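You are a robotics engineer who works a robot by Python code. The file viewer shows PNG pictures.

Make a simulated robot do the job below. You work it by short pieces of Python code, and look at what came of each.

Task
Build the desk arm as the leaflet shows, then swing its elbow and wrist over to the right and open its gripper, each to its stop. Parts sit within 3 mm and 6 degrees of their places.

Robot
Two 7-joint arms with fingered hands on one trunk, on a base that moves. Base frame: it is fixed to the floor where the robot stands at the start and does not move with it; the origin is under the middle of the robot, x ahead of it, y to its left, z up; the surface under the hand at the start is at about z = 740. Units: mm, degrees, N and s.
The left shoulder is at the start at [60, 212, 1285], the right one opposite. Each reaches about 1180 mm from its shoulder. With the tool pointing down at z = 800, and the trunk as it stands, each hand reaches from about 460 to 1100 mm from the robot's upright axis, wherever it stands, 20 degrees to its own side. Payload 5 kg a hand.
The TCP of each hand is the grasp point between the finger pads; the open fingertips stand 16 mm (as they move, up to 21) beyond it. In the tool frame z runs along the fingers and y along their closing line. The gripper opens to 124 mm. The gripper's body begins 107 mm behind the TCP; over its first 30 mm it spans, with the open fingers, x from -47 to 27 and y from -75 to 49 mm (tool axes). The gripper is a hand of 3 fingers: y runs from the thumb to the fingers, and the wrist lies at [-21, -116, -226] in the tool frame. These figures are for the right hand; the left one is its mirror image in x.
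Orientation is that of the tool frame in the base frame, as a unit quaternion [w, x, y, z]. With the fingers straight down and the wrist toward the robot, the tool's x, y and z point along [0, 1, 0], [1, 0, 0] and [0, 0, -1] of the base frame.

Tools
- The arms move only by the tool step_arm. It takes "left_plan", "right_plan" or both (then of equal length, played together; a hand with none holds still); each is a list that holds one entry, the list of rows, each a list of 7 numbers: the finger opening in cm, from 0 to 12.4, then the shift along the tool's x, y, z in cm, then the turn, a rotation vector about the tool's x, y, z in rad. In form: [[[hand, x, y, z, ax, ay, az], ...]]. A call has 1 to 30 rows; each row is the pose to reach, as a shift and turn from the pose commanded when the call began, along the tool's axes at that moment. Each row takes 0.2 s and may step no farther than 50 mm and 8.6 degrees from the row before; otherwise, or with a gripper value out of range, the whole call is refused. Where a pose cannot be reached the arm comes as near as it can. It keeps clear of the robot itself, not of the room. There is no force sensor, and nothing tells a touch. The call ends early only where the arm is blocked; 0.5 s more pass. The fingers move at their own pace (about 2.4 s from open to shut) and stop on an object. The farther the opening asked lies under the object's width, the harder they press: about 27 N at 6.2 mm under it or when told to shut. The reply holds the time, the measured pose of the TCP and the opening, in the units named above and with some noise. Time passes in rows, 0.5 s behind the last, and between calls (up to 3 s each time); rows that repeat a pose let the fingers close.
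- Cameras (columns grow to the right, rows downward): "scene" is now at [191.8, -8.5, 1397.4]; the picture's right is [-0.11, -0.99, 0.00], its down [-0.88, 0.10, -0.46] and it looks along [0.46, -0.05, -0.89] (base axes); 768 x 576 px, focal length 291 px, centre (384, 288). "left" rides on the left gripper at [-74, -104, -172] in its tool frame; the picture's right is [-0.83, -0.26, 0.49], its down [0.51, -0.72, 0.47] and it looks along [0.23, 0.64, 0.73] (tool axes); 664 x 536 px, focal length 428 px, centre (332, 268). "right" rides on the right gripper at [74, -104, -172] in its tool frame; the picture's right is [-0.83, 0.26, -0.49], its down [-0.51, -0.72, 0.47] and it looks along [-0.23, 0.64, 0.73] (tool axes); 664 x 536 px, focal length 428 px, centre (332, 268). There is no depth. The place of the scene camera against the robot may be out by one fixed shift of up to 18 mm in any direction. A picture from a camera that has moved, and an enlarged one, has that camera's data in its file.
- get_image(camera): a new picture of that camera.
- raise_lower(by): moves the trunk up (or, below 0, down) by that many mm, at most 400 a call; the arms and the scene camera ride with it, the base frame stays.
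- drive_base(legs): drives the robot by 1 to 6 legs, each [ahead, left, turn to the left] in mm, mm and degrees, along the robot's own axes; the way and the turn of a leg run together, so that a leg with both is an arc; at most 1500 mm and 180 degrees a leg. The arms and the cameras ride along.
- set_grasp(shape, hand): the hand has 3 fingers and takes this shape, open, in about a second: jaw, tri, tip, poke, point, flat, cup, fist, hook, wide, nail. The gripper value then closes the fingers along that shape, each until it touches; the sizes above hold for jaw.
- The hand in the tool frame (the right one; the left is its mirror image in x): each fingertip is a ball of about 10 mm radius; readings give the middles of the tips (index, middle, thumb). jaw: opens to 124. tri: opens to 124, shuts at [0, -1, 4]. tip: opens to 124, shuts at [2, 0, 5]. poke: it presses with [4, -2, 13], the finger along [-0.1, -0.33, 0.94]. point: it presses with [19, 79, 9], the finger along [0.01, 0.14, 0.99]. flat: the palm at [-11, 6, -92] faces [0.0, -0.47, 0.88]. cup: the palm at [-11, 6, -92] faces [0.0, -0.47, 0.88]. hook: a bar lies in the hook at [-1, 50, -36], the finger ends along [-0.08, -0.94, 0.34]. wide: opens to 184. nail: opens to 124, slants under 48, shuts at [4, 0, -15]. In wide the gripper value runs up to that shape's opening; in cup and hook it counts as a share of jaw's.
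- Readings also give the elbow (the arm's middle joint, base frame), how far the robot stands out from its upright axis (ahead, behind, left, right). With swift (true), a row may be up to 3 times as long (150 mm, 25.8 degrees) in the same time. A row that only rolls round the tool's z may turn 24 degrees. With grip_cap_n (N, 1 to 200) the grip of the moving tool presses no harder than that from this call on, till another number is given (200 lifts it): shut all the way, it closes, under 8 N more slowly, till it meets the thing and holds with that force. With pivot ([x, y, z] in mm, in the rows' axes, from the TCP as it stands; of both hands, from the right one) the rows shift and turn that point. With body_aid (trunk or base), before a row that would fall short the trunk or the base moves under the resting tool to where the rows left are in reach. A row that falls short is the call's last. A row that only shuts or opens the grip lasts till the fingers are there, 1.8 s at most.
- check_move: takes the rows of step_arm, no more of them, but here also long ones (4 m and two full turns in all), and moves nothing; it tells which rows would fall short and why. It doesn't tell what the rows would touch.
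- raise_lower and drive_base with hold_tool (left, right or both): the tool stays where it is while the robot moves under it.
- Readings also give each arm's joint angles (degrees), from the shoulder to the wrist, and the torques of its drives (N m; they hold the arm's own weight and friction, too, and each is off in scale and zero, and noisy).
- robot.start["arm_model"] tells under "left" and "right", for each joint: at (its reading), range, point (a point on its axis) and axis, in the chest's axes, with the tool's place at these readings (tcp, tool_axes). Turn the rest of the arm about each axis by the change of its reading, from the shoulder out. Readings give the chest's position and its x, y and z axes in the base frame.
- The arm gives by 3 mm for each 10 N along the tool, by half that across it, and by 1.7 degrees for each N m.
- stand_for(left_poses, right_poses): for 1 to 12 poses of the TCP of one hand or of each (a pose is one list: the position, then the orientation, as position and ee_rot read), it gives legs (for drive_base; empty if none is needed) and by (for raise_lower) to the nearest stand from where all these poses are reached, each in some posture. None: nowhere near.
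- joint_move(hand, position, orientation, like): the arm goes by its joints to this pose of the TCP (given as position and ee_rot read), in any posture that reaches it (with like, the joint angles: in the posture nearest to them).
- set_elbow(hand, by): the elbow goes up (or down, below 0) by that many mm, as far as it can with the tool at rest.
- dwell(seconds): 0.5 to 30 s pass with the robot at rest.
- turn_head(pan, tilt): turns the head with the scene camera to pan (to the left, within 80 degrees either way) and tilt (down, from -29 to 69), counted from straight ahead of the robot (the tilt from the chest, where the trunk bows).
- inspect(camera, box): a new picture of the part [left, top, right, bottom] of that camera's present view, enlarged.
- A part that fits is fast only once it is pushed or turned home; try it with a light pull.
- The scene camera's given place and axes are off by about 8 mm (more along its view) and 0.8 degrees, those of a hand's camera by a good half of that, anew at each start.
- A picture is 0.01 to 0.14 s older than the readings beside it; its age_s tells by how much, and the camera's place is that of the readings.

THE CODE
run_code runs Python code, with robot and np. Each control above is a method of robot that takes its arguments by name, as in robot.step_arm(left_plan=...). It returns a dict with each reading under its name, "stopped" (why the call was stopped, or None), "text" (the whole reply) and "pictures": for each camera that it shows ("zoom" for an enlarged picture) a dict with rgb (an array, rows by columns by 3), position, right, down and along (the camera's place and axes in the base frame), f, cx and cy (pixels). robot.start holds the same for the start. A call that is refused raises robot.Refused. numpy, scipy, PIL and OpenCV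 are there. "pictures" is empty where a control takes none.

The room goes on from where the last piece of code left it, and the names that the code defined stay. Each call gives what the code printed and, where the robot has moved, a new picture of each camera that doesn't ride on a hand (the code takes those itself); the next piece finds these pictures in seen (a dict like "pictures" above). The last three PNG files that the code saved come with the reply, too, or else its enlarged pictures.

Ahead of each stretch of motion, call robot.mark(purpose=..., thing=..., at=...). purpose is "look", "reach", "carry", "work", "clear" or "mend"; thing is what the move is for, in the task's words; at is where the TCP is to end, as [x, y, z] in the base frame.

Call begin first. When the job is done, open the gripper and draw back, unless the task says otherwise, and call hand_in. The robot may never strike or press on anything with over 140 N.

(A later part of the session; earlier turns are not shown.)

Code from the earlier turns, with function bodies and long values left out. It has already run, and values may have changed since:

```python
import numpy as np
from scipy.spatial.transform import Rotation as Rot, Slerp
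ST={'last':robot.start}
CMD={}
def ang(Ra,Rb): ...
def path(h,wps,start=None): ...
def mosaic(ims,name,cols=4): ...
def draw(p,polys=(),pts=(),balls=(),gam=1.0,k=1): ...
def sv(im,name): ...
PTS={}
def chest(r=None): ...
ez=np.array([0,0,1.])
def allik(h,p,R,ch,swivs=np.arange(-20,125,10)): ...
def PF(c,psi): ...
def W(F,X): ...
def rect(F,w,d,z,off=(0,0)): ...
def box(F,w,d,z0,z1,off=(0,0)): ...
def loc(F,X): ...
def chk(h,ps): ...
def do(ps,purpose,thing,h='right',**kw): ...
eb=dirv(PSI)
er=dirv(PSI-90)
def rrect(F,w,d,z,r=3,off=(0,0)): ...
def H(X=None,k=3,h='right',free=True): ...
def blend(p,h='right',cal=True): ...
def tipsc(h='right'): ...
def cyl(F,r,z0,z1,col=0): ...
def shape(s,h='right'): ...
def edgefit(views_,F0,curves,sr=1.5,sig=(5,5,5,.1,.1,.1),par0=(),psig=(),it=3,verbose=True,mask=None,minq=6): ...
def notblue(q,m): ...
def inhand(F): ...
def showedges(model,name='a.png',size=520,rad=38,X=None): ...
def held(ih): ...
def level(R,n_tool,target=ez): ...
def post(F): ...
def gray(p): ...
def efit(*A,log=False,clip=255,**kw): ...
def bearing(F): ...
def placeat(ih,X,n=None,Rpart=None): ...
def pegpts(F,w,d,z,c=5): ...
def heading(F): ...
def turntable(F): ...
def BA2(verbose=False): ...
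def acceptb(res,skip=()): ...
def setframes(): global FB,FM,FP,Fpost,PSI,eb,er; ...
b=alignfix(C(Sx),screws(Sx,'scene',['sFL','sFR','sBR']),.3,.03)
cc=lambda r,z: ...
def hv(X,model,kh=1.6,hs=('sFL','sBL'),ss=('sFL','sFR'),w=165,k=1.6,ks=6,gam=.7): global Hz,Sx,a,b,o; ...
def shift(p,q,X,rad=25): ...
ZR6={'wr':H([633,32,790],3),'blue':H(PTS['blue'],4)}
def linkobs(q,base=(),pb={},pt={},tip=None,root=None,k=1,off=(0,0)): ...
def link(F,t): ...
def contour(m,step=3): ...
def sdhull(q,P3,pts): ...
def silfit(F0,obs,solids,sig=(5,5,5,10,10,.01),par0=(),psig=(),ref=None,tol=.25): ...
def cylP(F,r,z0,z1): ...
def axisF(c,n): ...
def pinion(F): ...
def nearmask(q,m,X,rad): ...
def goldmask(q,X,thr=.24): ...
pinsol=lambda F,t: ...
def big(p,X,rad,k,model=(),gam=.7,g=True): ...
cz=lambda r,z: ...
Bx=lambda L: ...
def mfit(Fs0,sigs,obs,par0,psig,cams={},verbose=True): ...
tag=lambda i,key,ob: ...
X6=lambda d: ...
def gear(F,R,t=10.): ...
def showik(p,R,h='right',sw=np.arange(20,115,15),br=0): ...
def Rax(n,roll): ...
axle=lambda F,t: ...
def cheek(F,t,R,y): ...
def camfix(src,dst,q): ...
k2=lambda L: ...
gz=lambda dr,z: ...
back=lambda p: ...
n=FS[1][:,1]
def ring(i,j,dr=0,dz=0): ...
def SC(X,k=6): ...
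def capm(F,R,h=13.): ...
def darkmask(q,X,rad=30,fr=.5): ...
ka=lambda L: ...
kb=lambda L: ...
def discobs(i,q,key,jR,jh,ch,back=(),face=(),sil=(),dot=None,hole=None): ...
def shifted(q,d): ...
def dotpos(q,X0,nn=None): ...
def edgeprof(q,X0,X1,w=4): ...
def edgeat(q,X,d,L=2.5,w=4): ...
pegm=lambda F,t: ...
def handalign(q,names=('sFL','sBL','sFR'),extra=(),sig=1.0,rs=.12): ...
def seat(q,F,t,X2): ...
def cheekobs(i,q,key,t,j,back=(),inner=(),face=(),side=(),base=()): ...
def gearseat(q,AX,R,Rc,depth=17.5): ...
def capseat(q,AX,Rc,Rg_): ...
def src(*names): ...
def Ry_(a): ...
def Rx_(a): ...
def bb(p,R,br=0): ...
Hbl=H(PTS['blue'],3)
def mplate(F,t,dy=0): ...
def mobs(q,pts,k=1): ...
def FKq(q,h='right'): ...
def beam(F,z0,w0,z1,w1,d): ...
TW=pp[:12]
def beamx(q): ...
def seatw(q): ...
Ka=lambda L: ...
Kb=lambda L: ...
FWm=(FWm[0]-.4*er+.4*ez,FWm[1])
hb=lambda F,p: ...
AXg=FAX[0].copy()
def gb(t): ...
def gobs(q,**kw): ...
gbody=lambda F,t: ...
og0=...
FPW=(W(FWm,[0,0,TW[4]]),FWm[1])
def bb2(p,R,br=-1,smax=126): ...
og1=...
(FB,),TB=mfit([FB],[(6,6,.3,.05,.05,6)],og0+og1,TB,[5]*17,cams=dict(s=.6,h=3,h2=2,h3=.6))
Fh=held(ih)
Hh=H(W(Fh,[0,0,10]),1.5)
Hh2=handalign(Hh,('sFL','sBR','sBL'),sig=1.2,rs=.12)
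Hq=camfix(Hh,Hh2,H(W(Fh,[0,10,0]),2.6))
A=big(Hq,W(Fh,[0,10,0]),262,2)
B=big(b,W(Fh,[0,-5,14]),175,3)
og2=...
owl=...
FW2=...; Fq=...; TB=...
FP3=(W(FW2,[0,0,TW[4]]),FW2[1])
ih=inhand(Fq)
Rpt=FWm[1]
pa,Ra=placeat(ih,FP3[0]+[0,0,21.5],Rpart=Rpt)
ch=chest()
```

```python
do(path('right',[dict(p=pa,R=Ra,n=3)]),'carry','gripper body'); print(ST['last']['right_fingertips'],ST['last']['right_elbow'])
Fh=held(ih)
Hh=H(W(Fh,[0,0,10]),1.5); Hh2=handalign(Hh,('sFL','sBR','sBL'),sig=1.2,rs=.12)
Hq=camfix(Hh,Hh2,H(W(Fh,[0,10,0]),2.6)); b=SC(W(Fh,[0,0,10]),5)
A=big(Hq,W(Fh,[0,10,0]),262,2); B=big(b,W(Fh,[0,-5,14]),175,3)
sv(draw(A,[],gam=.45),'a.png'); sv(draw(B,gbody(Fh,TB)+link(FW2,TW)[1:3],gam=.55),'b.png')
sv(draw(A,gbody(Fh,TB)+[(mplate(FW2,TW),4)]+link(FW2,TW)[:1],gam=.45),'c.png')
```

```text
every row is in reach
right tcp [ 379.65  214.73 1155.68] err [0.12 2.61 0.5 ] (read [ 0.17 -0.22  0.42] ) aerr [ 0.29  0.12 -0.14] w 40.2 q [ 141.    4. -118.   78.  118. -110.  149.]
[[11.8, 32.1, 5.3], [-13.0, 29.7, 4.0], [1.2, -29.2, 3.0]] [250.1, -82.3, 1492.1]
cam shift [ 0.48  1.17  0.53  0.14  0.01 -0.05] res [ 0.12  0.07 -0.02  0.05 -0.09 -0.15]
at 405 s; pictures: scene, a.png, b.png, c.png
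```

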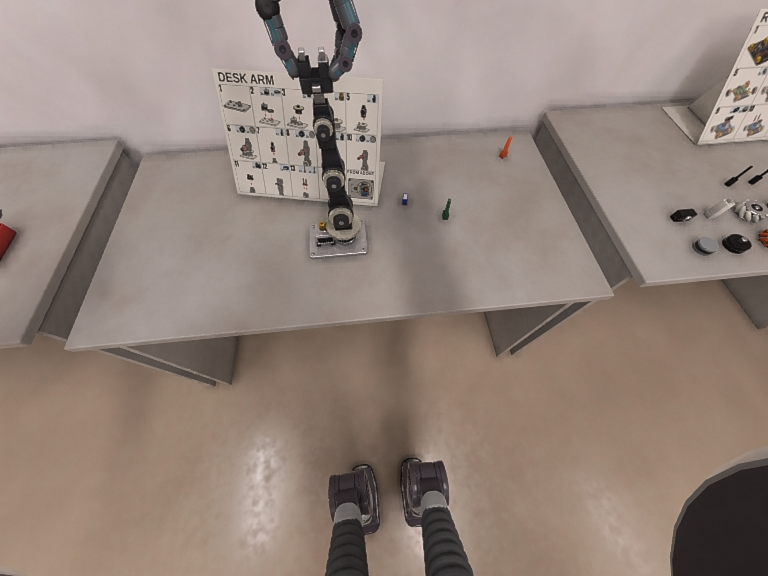

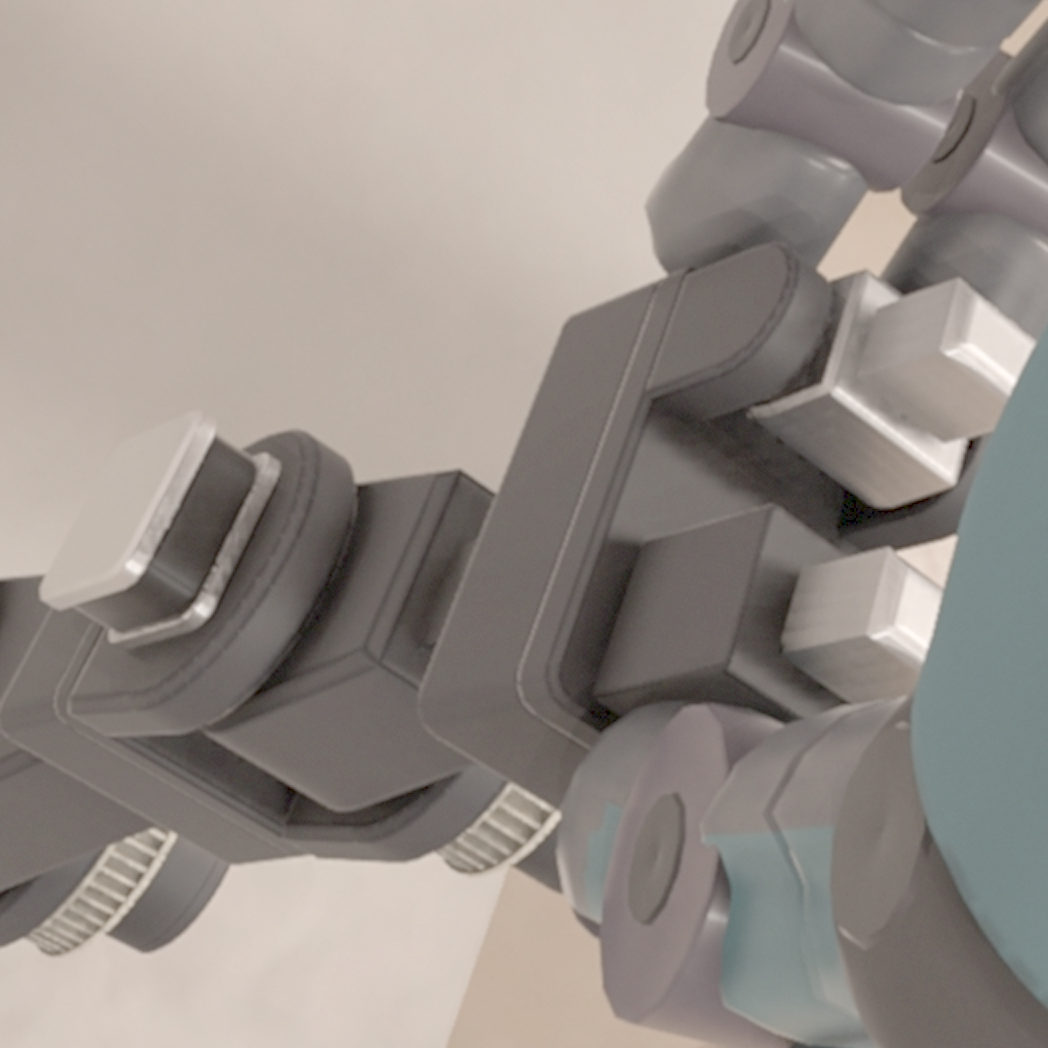

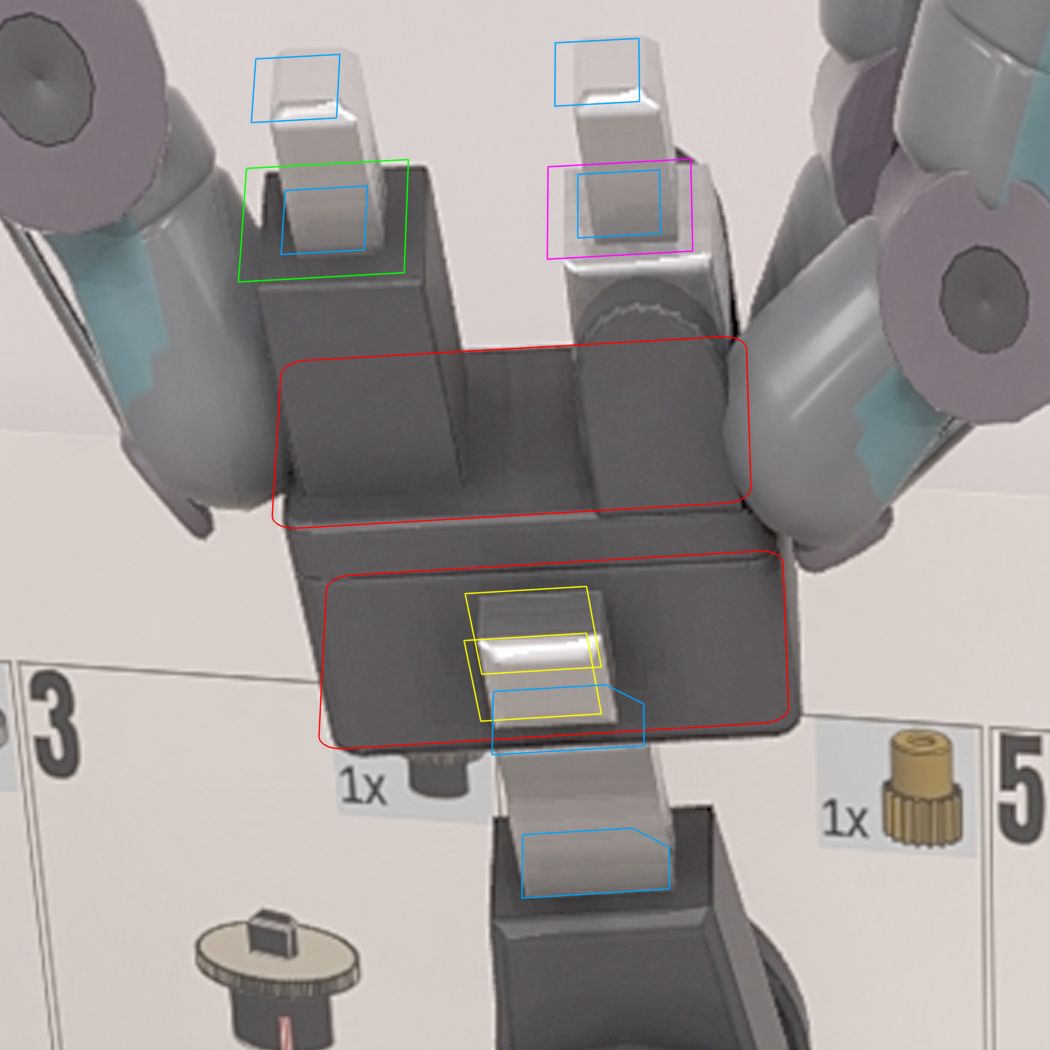

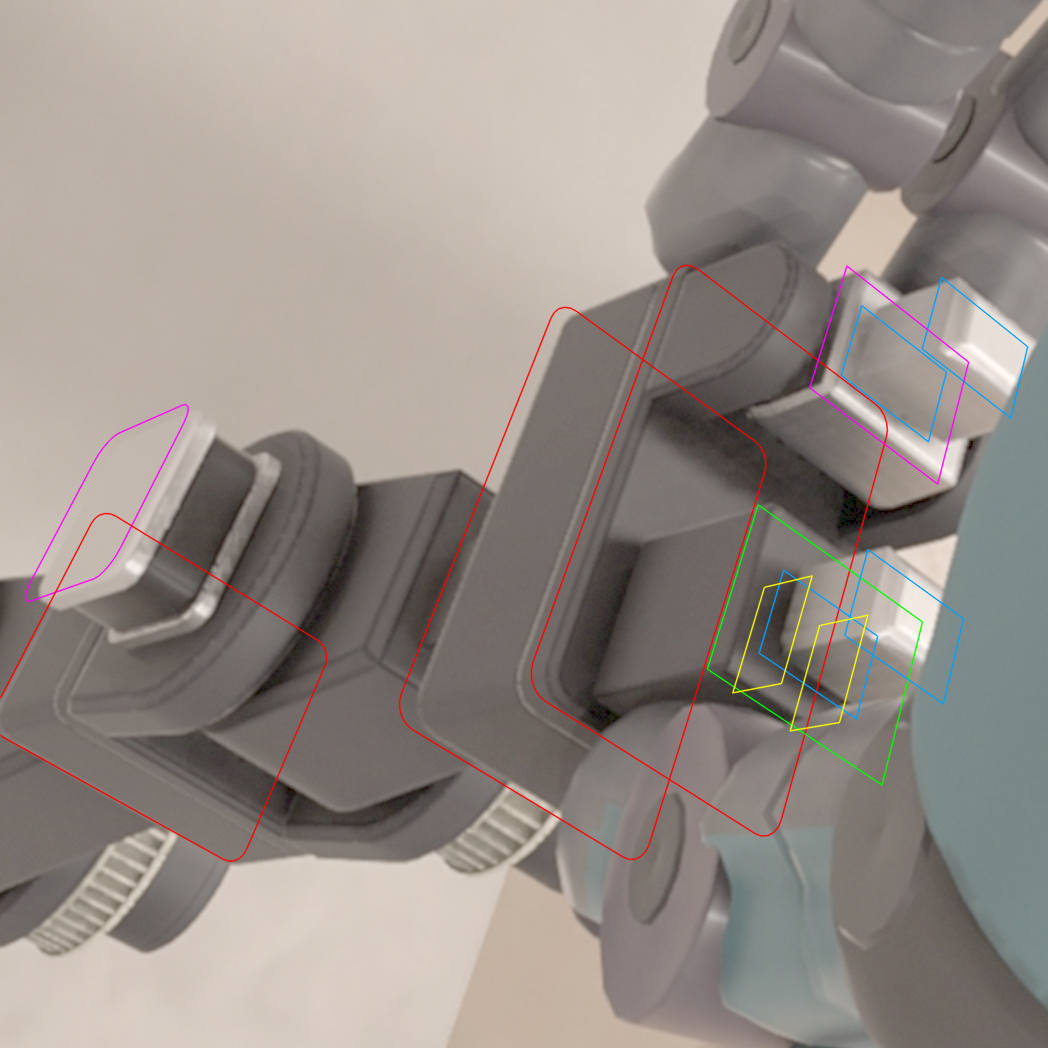

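```python
sh=lambda L:([(u+58,v-3) for u,v in L] if isinstance(L,list) else {k:(u+58,v-3) for k,(u,v) in L.items()})
og3=tag(2,'h5',gobs(A,base=[(565,326),(528,416),(478,540),(432,662),(420,706),(437,734),(497,771),(552,806)],top=sh([(590,400),(545,520),(492,660),(505,715)]),post=sh({3:(670,675),2:(711,510)}),lb=sh({3:(723,655),2:(743,575)}),lt=sh({3:(810,640),2:(833,551)}),rb=sh({3:(800,383),0:(885,444)}),rt=sh({3:(884,355),2:(899,282)}),jaw=sh({3:(771,393),2:(808,274),0:(900,487)})))
og3+=tag(2,'s5',gobs(B,base=[(335,742),(355,754),(500,748),(650,740),(785,732),(800,715)],top=[(288,520),(310,531),(480,522),(750,507),(520,347)],post={0:(258,290),1:(423,281),2:(427,166),3:(266,173)},lb={0:(297,256),1:(378,251)},lt={0:(272,123),1:(355,118),3:(275,56),2:(357,53)},rb={0:(595,243),1:(677,239)},rt={0:(575,111),1:(660,107),3:(574,46),2:(657,42)},jaw={0:(563,265),1:(711,258),3:(564,171),2:(710,165)},sr={3:(478,597),2:(601,590)},st={3:(477,641),2:(601,634),0:(495,728),1:(617,722)}))
bt=lambda i:(lambda F,p:rect(F,p[17],p[18],TW[4]-.4)[i])
owl2=[(3,q_,f_,u_,k_) for _,q_,f_,u_,k_ in owl]
owl2+=[(3,A,lambda F,p:rrect(F,TW[0],TW[1],0,2.5),[(45,615),(8,735),(80,778),(150,820),(228,862)],'h5'),(3,A,lambda F,p:mplate(F,TW,-.6),[(40,592),(75,520),(115,447),(135,433),(195,411)],'h5'),(3,A,bt(3),[(369,651)],'h5'),(3,A,bt(2),[(458,470)],'h5')]
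owl2+=[(3,B,bt(i),[uv],'s5') for i,uv in {3:(494,817),2:(712,806),0:(492,920),1:(712,907)}.items()]
owl2+=[(3,B,(lambda i,z:lambda F,p:pegpts(F,TW[5],TW[6],z,TW[8])[i])(i,z),[uv],'s5') for i,z,uv in [(0,TW[4],(525,897)),(1,TW[4],(672,889))]]
(FB0,Fq0,Fq,FW2),pp=mfit([FB,Fq,Fh,FWm],[(6,6,.3,.05,.05,6),(5,5,5,8,8,8),(5,5,5,8,8,8),(.3,.4,.3,.15,.2,.3)],og0+og1+og2+og3+owl2,np.r_[TB,22.5,22],[5]*19,cams=dict(s=.6,h=3,h2=2,h3=.8,h4=1.2,s4=.3,h5=1.2,s5=.3),verbose=False)
TB=pp[:17]; print(pp); FP3=(W(FW2,[0,0,TW[4]]),FW2[1])
for F in (Fq0,Fq): print('rel',loc(FP3,F[0]),np.degrees(Rot.from_matrix(FP3[1].T@F[1]).as_rotvec()))
print('peg moved',FP3[0]-FPW[0],'vs held',Fq[0]-Fh[0])
```

```text
[ 47.61  32.08  20.32 -13.92  14.14   7.84  11.88  38.99  50.49  15.56  21.11  12.02   7.72  10.11   8.97  13.82  17.23  23.55  19.01]
rel [-3.73  4.5  21.42] [ 6.24  4.31 -0.01]
rel [ 0.74 -1.45 21.39] [0.05 0.47 0.37]
peg moved [-0.1  -0.21  0.17] vs held [-1.16 -1.11 -0.05]
at 405 s; pictures: none, as the robot has not moved
```

```python
ih=inhand(Fq); pa,Ra=placeat(ih,FP3[0]+[0,0,17.6]-.1*er,Rpart=FW2[1])
do(path('right',[dict(p=pa,R=Ra,n=2)]),'carry','gripper body')
Fh=held(ih)
Hh=H(W(Fh,[0,0,10]),1.5); Hh2=handalign(Hh,('sFL','sBR','sBL'),sig=1.2,rs=.12)
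Hq=camfix(Hh,Hh2,H(W(Fh,[0,10,0]),2.6)); b=SC(W(Fh,[0,0,10]),5)
A=big(Hq,W(Fh,[0,10,0]),262,2); B=big(b,W(Fh,[0,-5,14]),175,3)
btop=[(rect(FW2,pp[17],pp[18],TW[4]-.4),1)]
sv(draw(B,gbody(Fh,TB)+link(FW2,TW)[1:3]+btop,gam=.55),'b.png')
sv(draw(A,gbody(Fh,TB)[:2]+[(mplate(FW2,TW,-.6),4)]+link(FW2,TW)[:1]+btop,gam=.45),'c.png')
```

```text
every row is in reach
right tcp [ 379.88  215.09 1152.17] err [-0.87  1.63  0.79] (read [-1.04 -0.06  0.41] ) aerr [-0.05  0.09 -0.14] w 40.2 q [ 141.    3. -119.   78.  118. -110.  149.]
miss sBL None
cam shift [ 0.27 -0.21  0.66 -0.05 -0.04 -0.19] res [-0.04  0.02  0.04 -0.03]
at 406 s; pictures: scene, b.png, c.png
```

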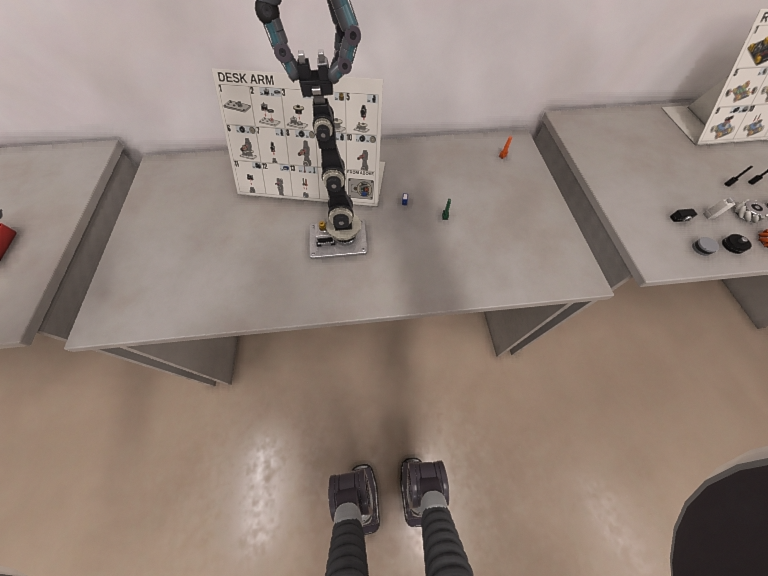

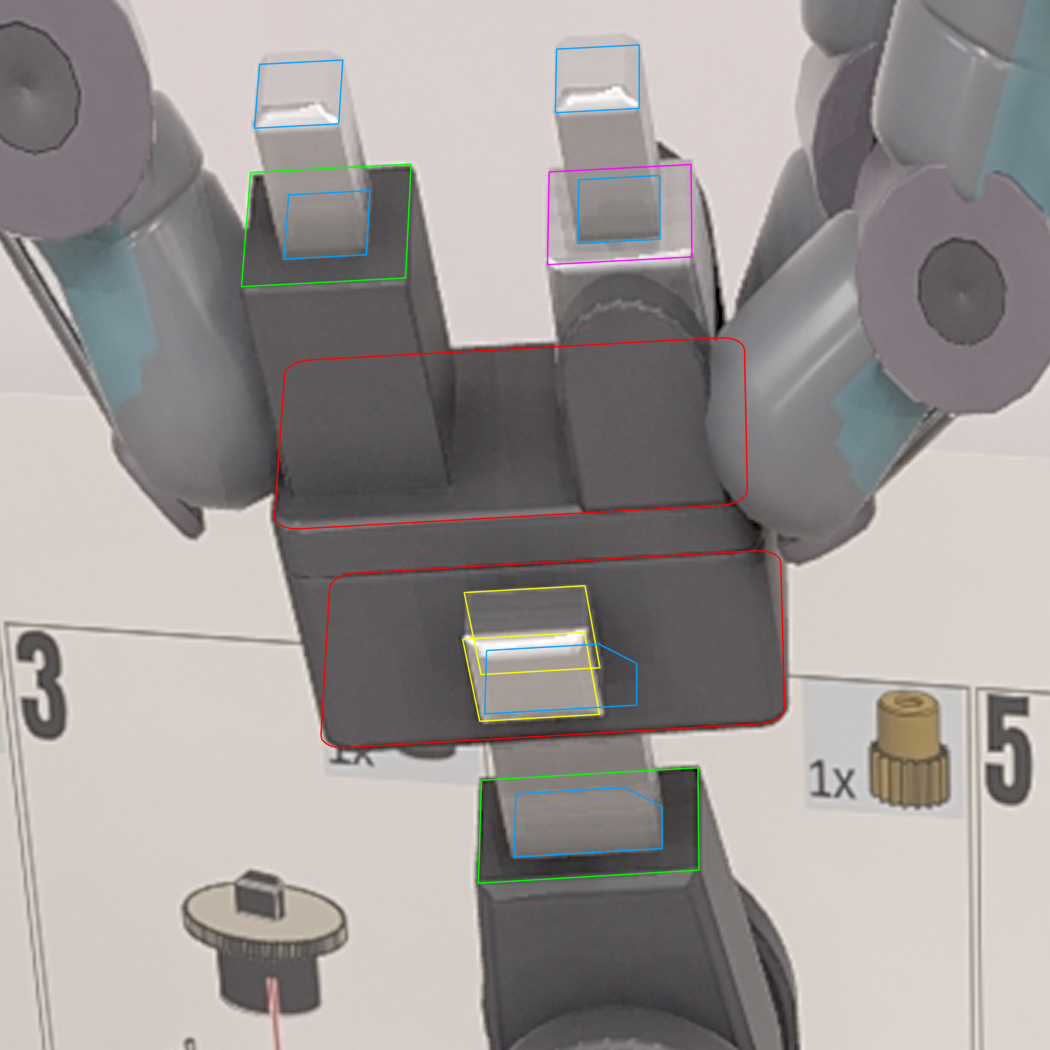

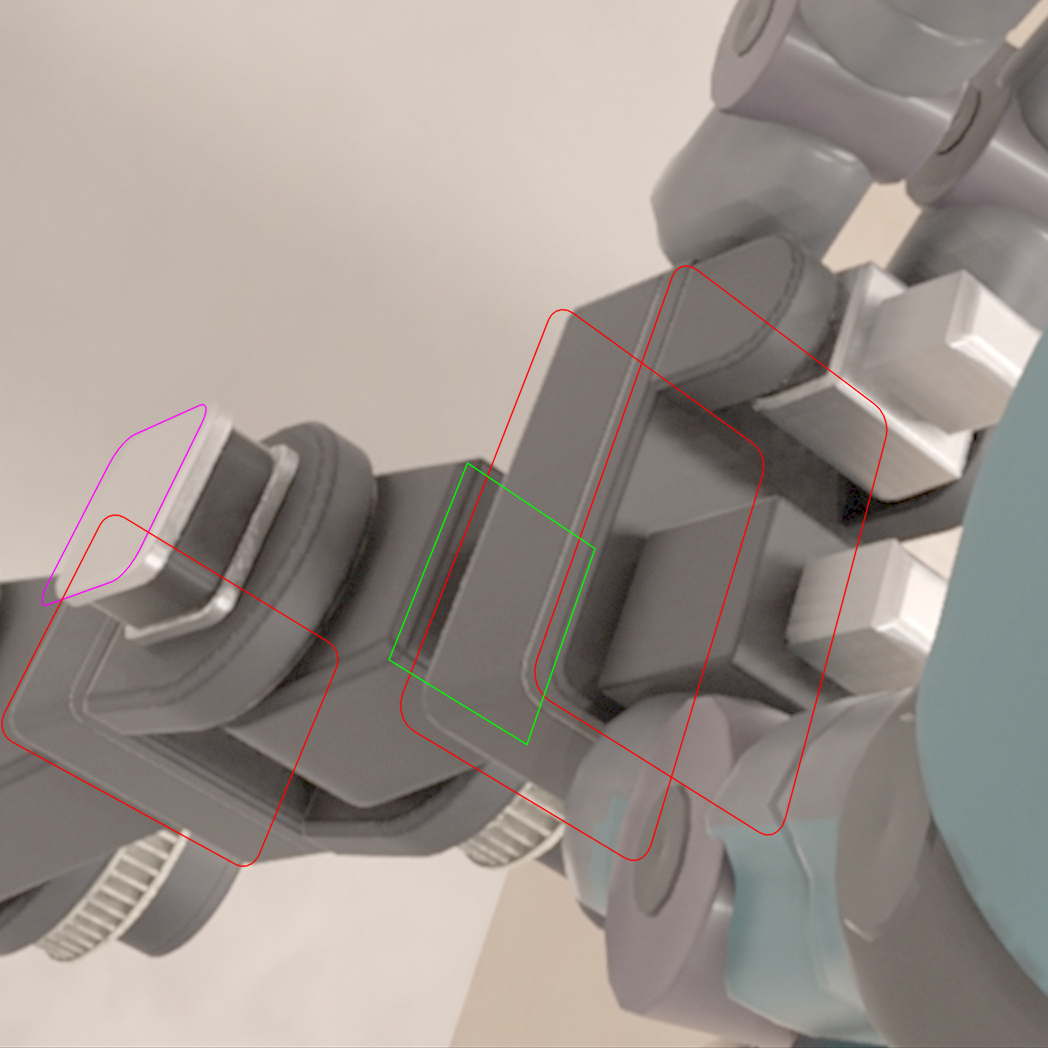

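```python
sh=lambda L:([(u+63,v-10) for u,v in L] if isinstance(L,list) else {k:(u+63,v-10) for k,(u,v) in L.items()})
og4=tag(0,'h6',gobs(A,base=[(570,320),(533,410),(483,535),(437,655),(425,700),(442,729),(502,765),(557,800)],top=sh([(590,400),(545,520),(492,660),(505,715)]),post=sh({3:(670,675),2:(711,510)}),lb=sh({3:(723,655),2:(743,575)}),lt=sh({3:(810,640),2:(833,551)}),rb=sh({3:(800,383),0:(885,444)}),rt=sh({3:(884,355),2:(899,282)}),jaw=sh({3:(771,393),2:(808,274),0:(900,487)})))
og4+=tag(0,'s6',gobs(B,base=[(322,735),(340,747),(500,739),(650,731),(775,723),(787,705)],sr={3:(464,592),2:(587,586)},st={0:(480,720),1:(602,714)},rb={0:(578,240),1:(660,237)},lb={0:(284,257),1:(365,253)}))
og4+=[(1,A,lambda F,p:rrect(F,TW[0],TW[1],0,2.5),[(58,615),(12,715),(25,740),(100,782),(170,822),(248,865)],'h6'),(1,A,lambda F,p:mplate(F,TW,-.6),[(57,590),(92,520),(135,445),(152,428),(212,404)],'h6'),(1,A,bt(3),[(393,648)],'h6'),(1,A,bt(2),[(481,459)],'h6')]
og4+=[(1,B,bt(i),[uv],'s6') for i,uv in {3:(481,779),2:(699,768),0:(479,883),1:(699,870)}.items()]
og4+=[(1,B,(lambda i,z:lambda F,p:pegpts(F,TW[5],TW[6],z,TW[8])[i])(i,z),[uv],'s6') for i,z,uv in [(0,TW[4],(513,858)),(1,TW[4],(661,850))]]
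(Fq,FW3),_=mfit([Fh,FW2],[(5,5,5,2,2,2),(.2,.2,.2,.1,.1,.2)],og4,pp,[.01]*19,cams=dict(h6=1.5,s6=.3),verbose=False)
FP4=(W(FW3,[0,0,TW[4]]),FW3[1]); print('rel',loc(FP4,Fq[0]),np.degrees(Rot.from_matrix(FP4[1].T@Fq[1]).as_rotvec()))
```

```text
rel [ 0.24 -0.75 17.97] [-0.29 -0.35 -0.06]
at 406 s; pictures: none, as the robot has not moved
```

```python
pa=CMD['right']['p']+.7*eb-.2*er; ih=inhand(Fq)
do(path('right',[dict(p=pa,n=1),dict(p=pa-[0,0,8],v=2.7)]),'carry','gripper body'); print(ST['last']['right_fingertips'])
Fh=held(ih); b=SC(W(Fh,[0,0,10]),5); B=big(b,W(Fh,[0,-5,14]),175,3)
sv(draw(B,gbody(Fh,TB)+btop,gam=.55),'b.png')
```

```text
every row is in reach
right tcp [ 379.79  215.03 1143.08] err [-1.59  1.21 -0.3 ] (read [ 0.32 -0.41 -0.79] ) aerr [0.04 0.16 0.  ] w 40.2 q [ 140.    3. -119.   78.  117. -110.  149.]
[[11.8, 32.1, 5.3], [-13.0, 29.7, 4.0], [1.2, -29.2, 3.0]]
at 407 s; pictures: scene, b.png
```

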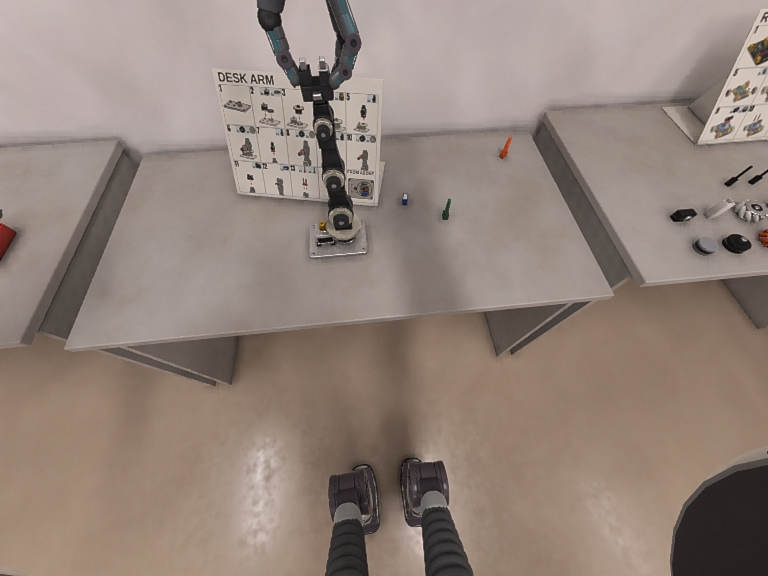

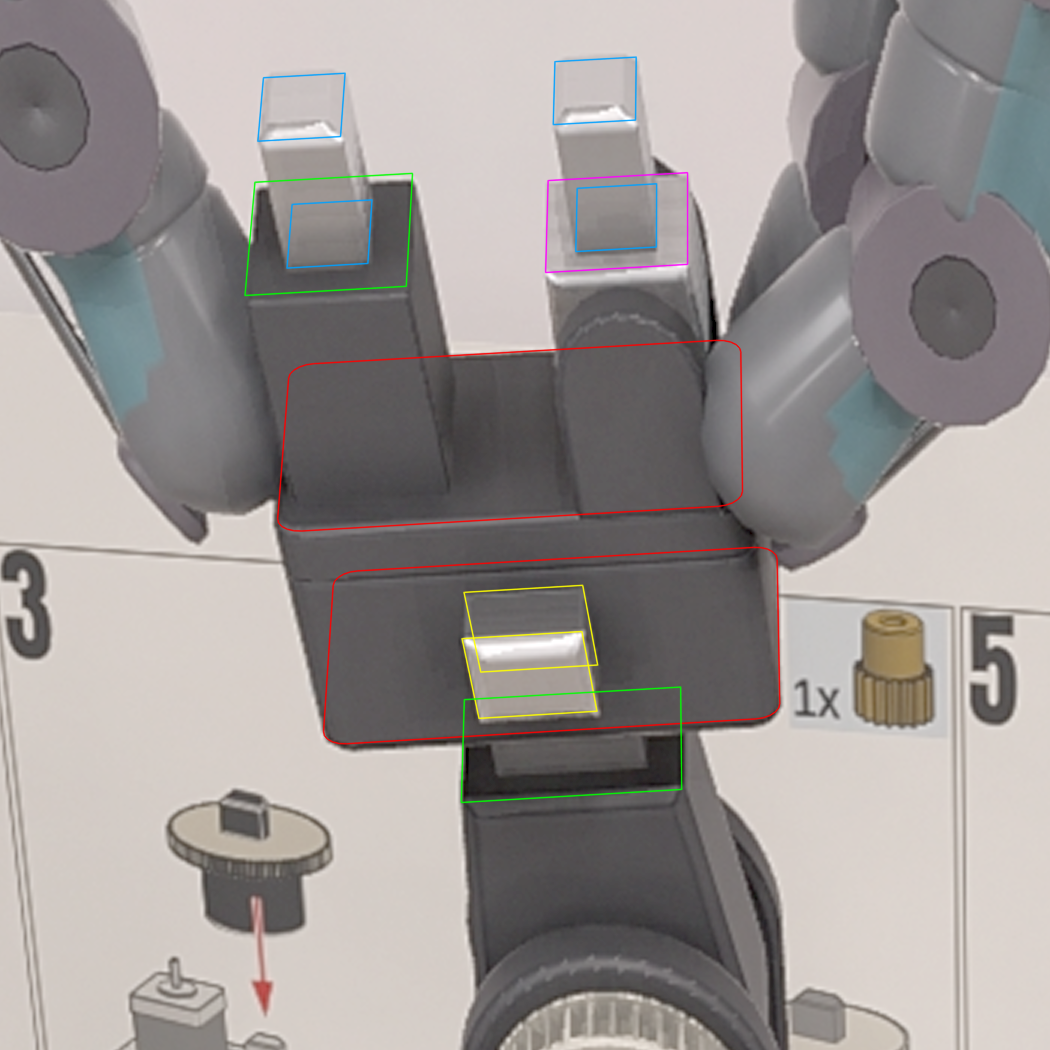

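```python
p0=CMD['right']['p'].copy(); FBm=(FP4[0]+[0,0,.5],FW3[1]); Xv=W(FBm,[0,-16,10])
Xref=AXg+17.3*n+14.9*ez
def seatb(q): return [edgeat(q,W(FBm,[x,-TB[1]/2,0]),ez,3,3) for x in (-18,19)],edgeat(q,Xref,ez,2,3),edgeat(q,W(FBm,[-TB[0]/2,-TB[1]/2+2,8]),er,3,3)
do(path('right',[dict(p=p0-[0,0,11],v=3.7)]),'carry','gripper body'); Sa=SC(Xv,5); print(seatb(Sa),ST['last']['right_fingertips'])
do(path('right',[dict(p=p0-[0,0,16.5],v=2.8)]),'work','gripper body'); Sb=SC(Xv,5); print(seatb(Sb),ST['last']['right_fingertips'])
mosaic([draw(big(q,W(FBm,[0,-10,10]),170,2.4),gbody(FBm,TB),gam=.5) for q in (Sa,Sb)],'a.png')
```

```text
every row is in reach
right tcp [ 381.08  214.66 1135.06] err [-0.3   0.85  2.67] (read [-0.38  0.39  2.41] ) aerr [0.11 0.05 0.05] w 41.1 q [ 140.    3. -119.   78.  117. -109.  150.]
([np.float64(0.52), np.float64(0.69)], np.float64(0.08), np.float64(0.95)) [[11.8, 32.1, 5.3], [-13.0, 29.7, 4.0], [-0.8, -28.9, 3.3]]
every row is in reach
right tcp [ 379.54  215.41 1134.3 ] err [-1.84  1.59  7.42] (read [-0.68 -0.01  7.41] ) aerr [ 0.05 -0.01 -0.1 ] w 41.0 q [ 139.    3. -119.   78.  117. -109.  150.]
([np.float64(0.41), np.float64(0.57)], np.float64(0.04), np.float64(1.07)) [[12.1, 30.5, 5.7], [-13.0, 29.7, 4.0], [-0.8, -28.9, 3.3]]
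at 409 s; pictures: scene, a.png
```

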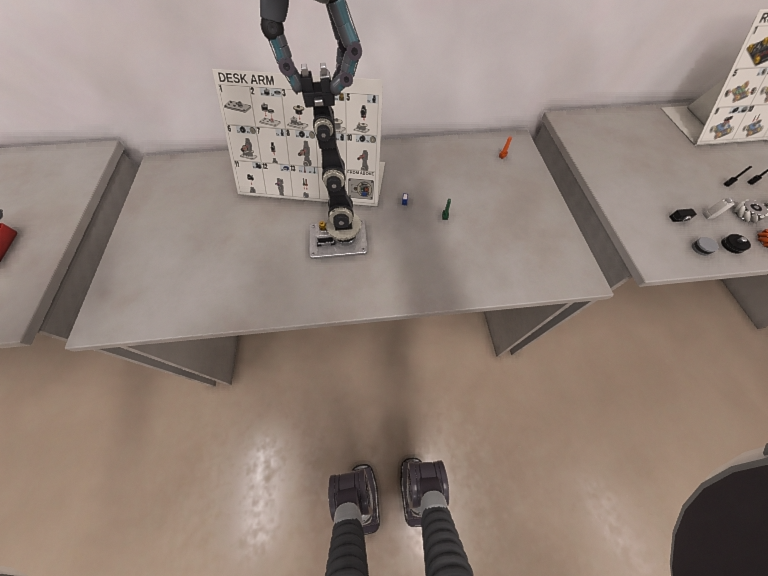

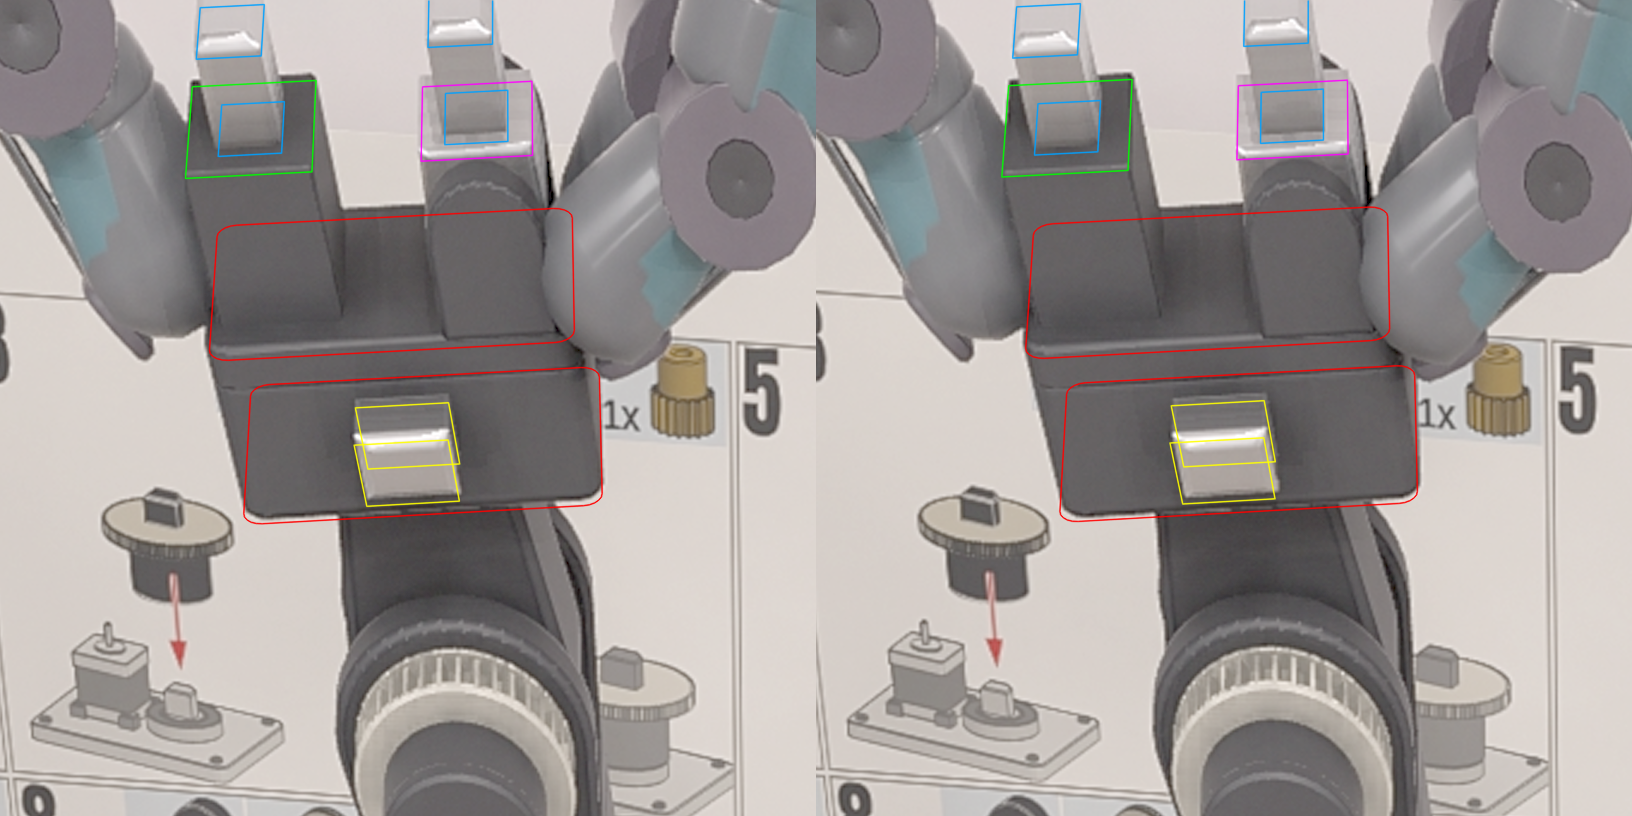

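```python
do(path('right',[dict(p=np.r_[p0[:2],1138.3],v=6)]),'work','gripper body'); Sc=SC(Xv,5); print(seatb(Sc),ST['last']['right_fingertips'])
mosaic([draw(big(q,W(FBm,[0,-10,10]),170,2.4),gbody(FBm,TB),gam=.5) for q in (Sb,Sc)],'a.png')
```

```text
every row is in reach
right tcp [ 379.73  213.64 1137.17] err [-1.65 -0.17 -1.13] (read [ 0.32 -1.51 -3.4 ] ) aerr [0.03 0.14 0.05] w 40.2 q [ 140.    4. -119.   78.  117. -109.  150.]
([np.float64(0.75), np.float64(0.76)], np.float64(0.29), np.float64(1.63)) [[12.1, 30.5, 5.7], [-11.7, 29.1, 5.3], [0.3, -30.0, 3.1]]
at 410 s; pictures: scene, a.png
```

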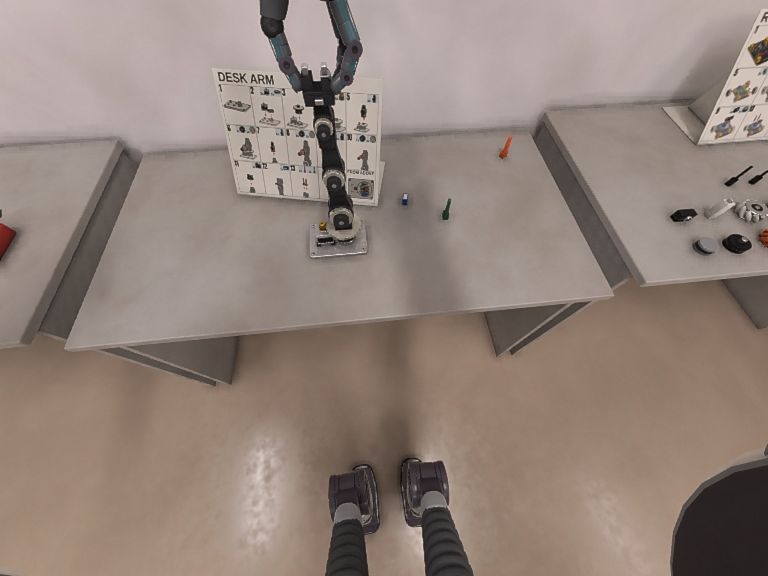

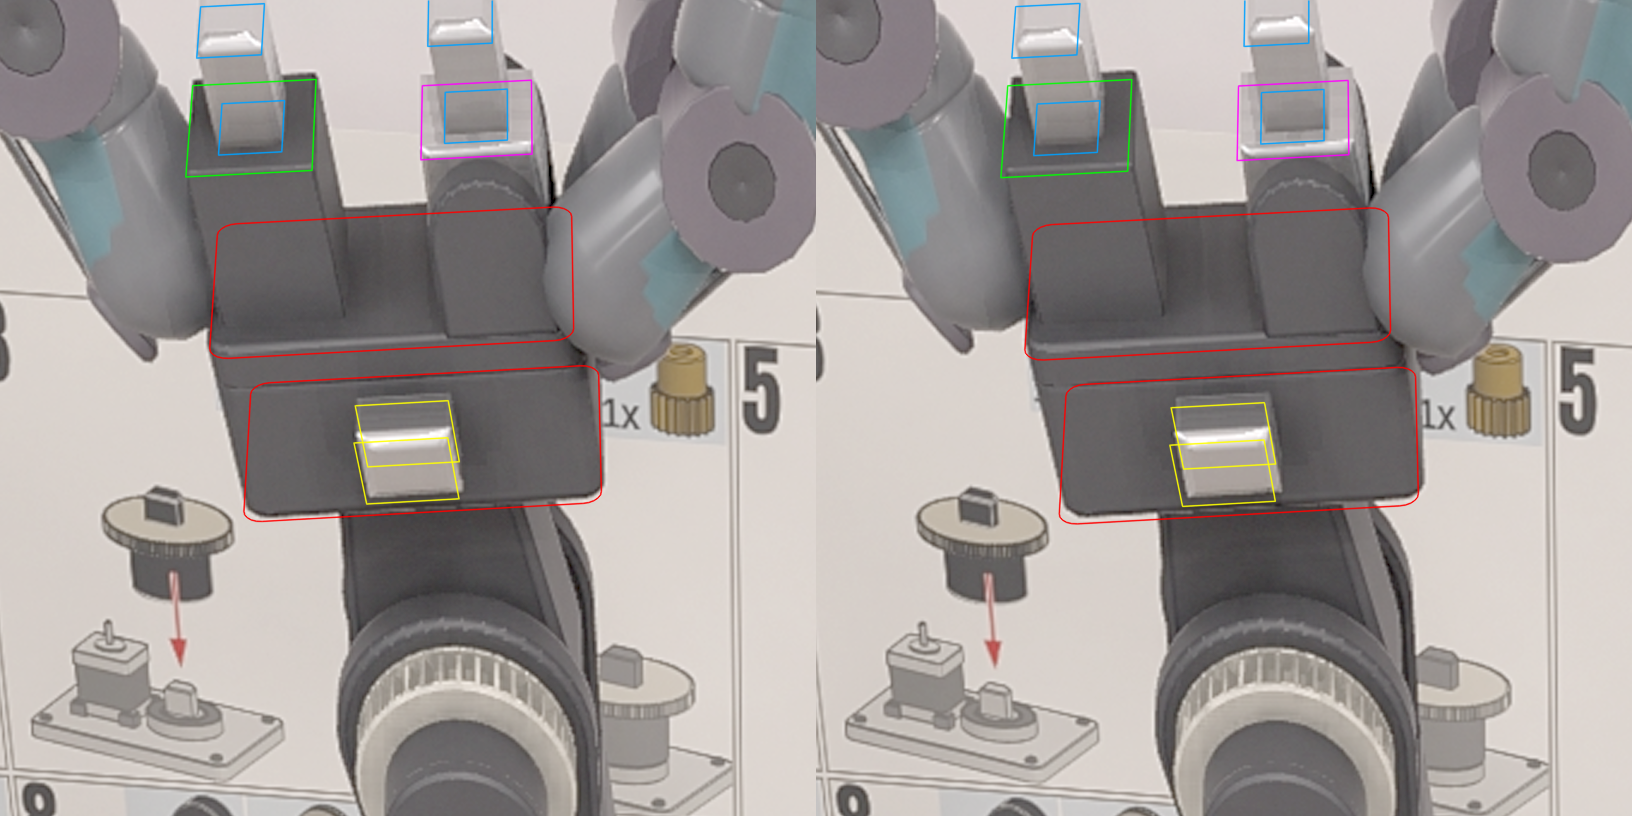

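```python
XB=PTS['blue']-[0,0,11]
def crop(q,X,mm,px=640):
    rad=mm*q['f']/np.linalg.norm(X-q['position']); return big(q,X,rad,px/(2*rad))
U0=crop(SC(XB),XB,28); U1=crop(ZR6['blue'],XB,28); U2=crop(Hbl,XB,28)
print(U1['position'],U2['position'])
Fb=PF([532.6,65.2,740.6],0)
mosaic([draw(q,box(Fb,15,25,0,23),gam=.7) for q in (U0,U1,U2)],'a.png')
mosaic([draw(q,gam=.7) for q in (U0,U1,U2)],'b.png')
```

```text
[494.26  93.49 964.23] [522.44  83.4  995.49]
at 410 s; pictures: a.png, b.png
```

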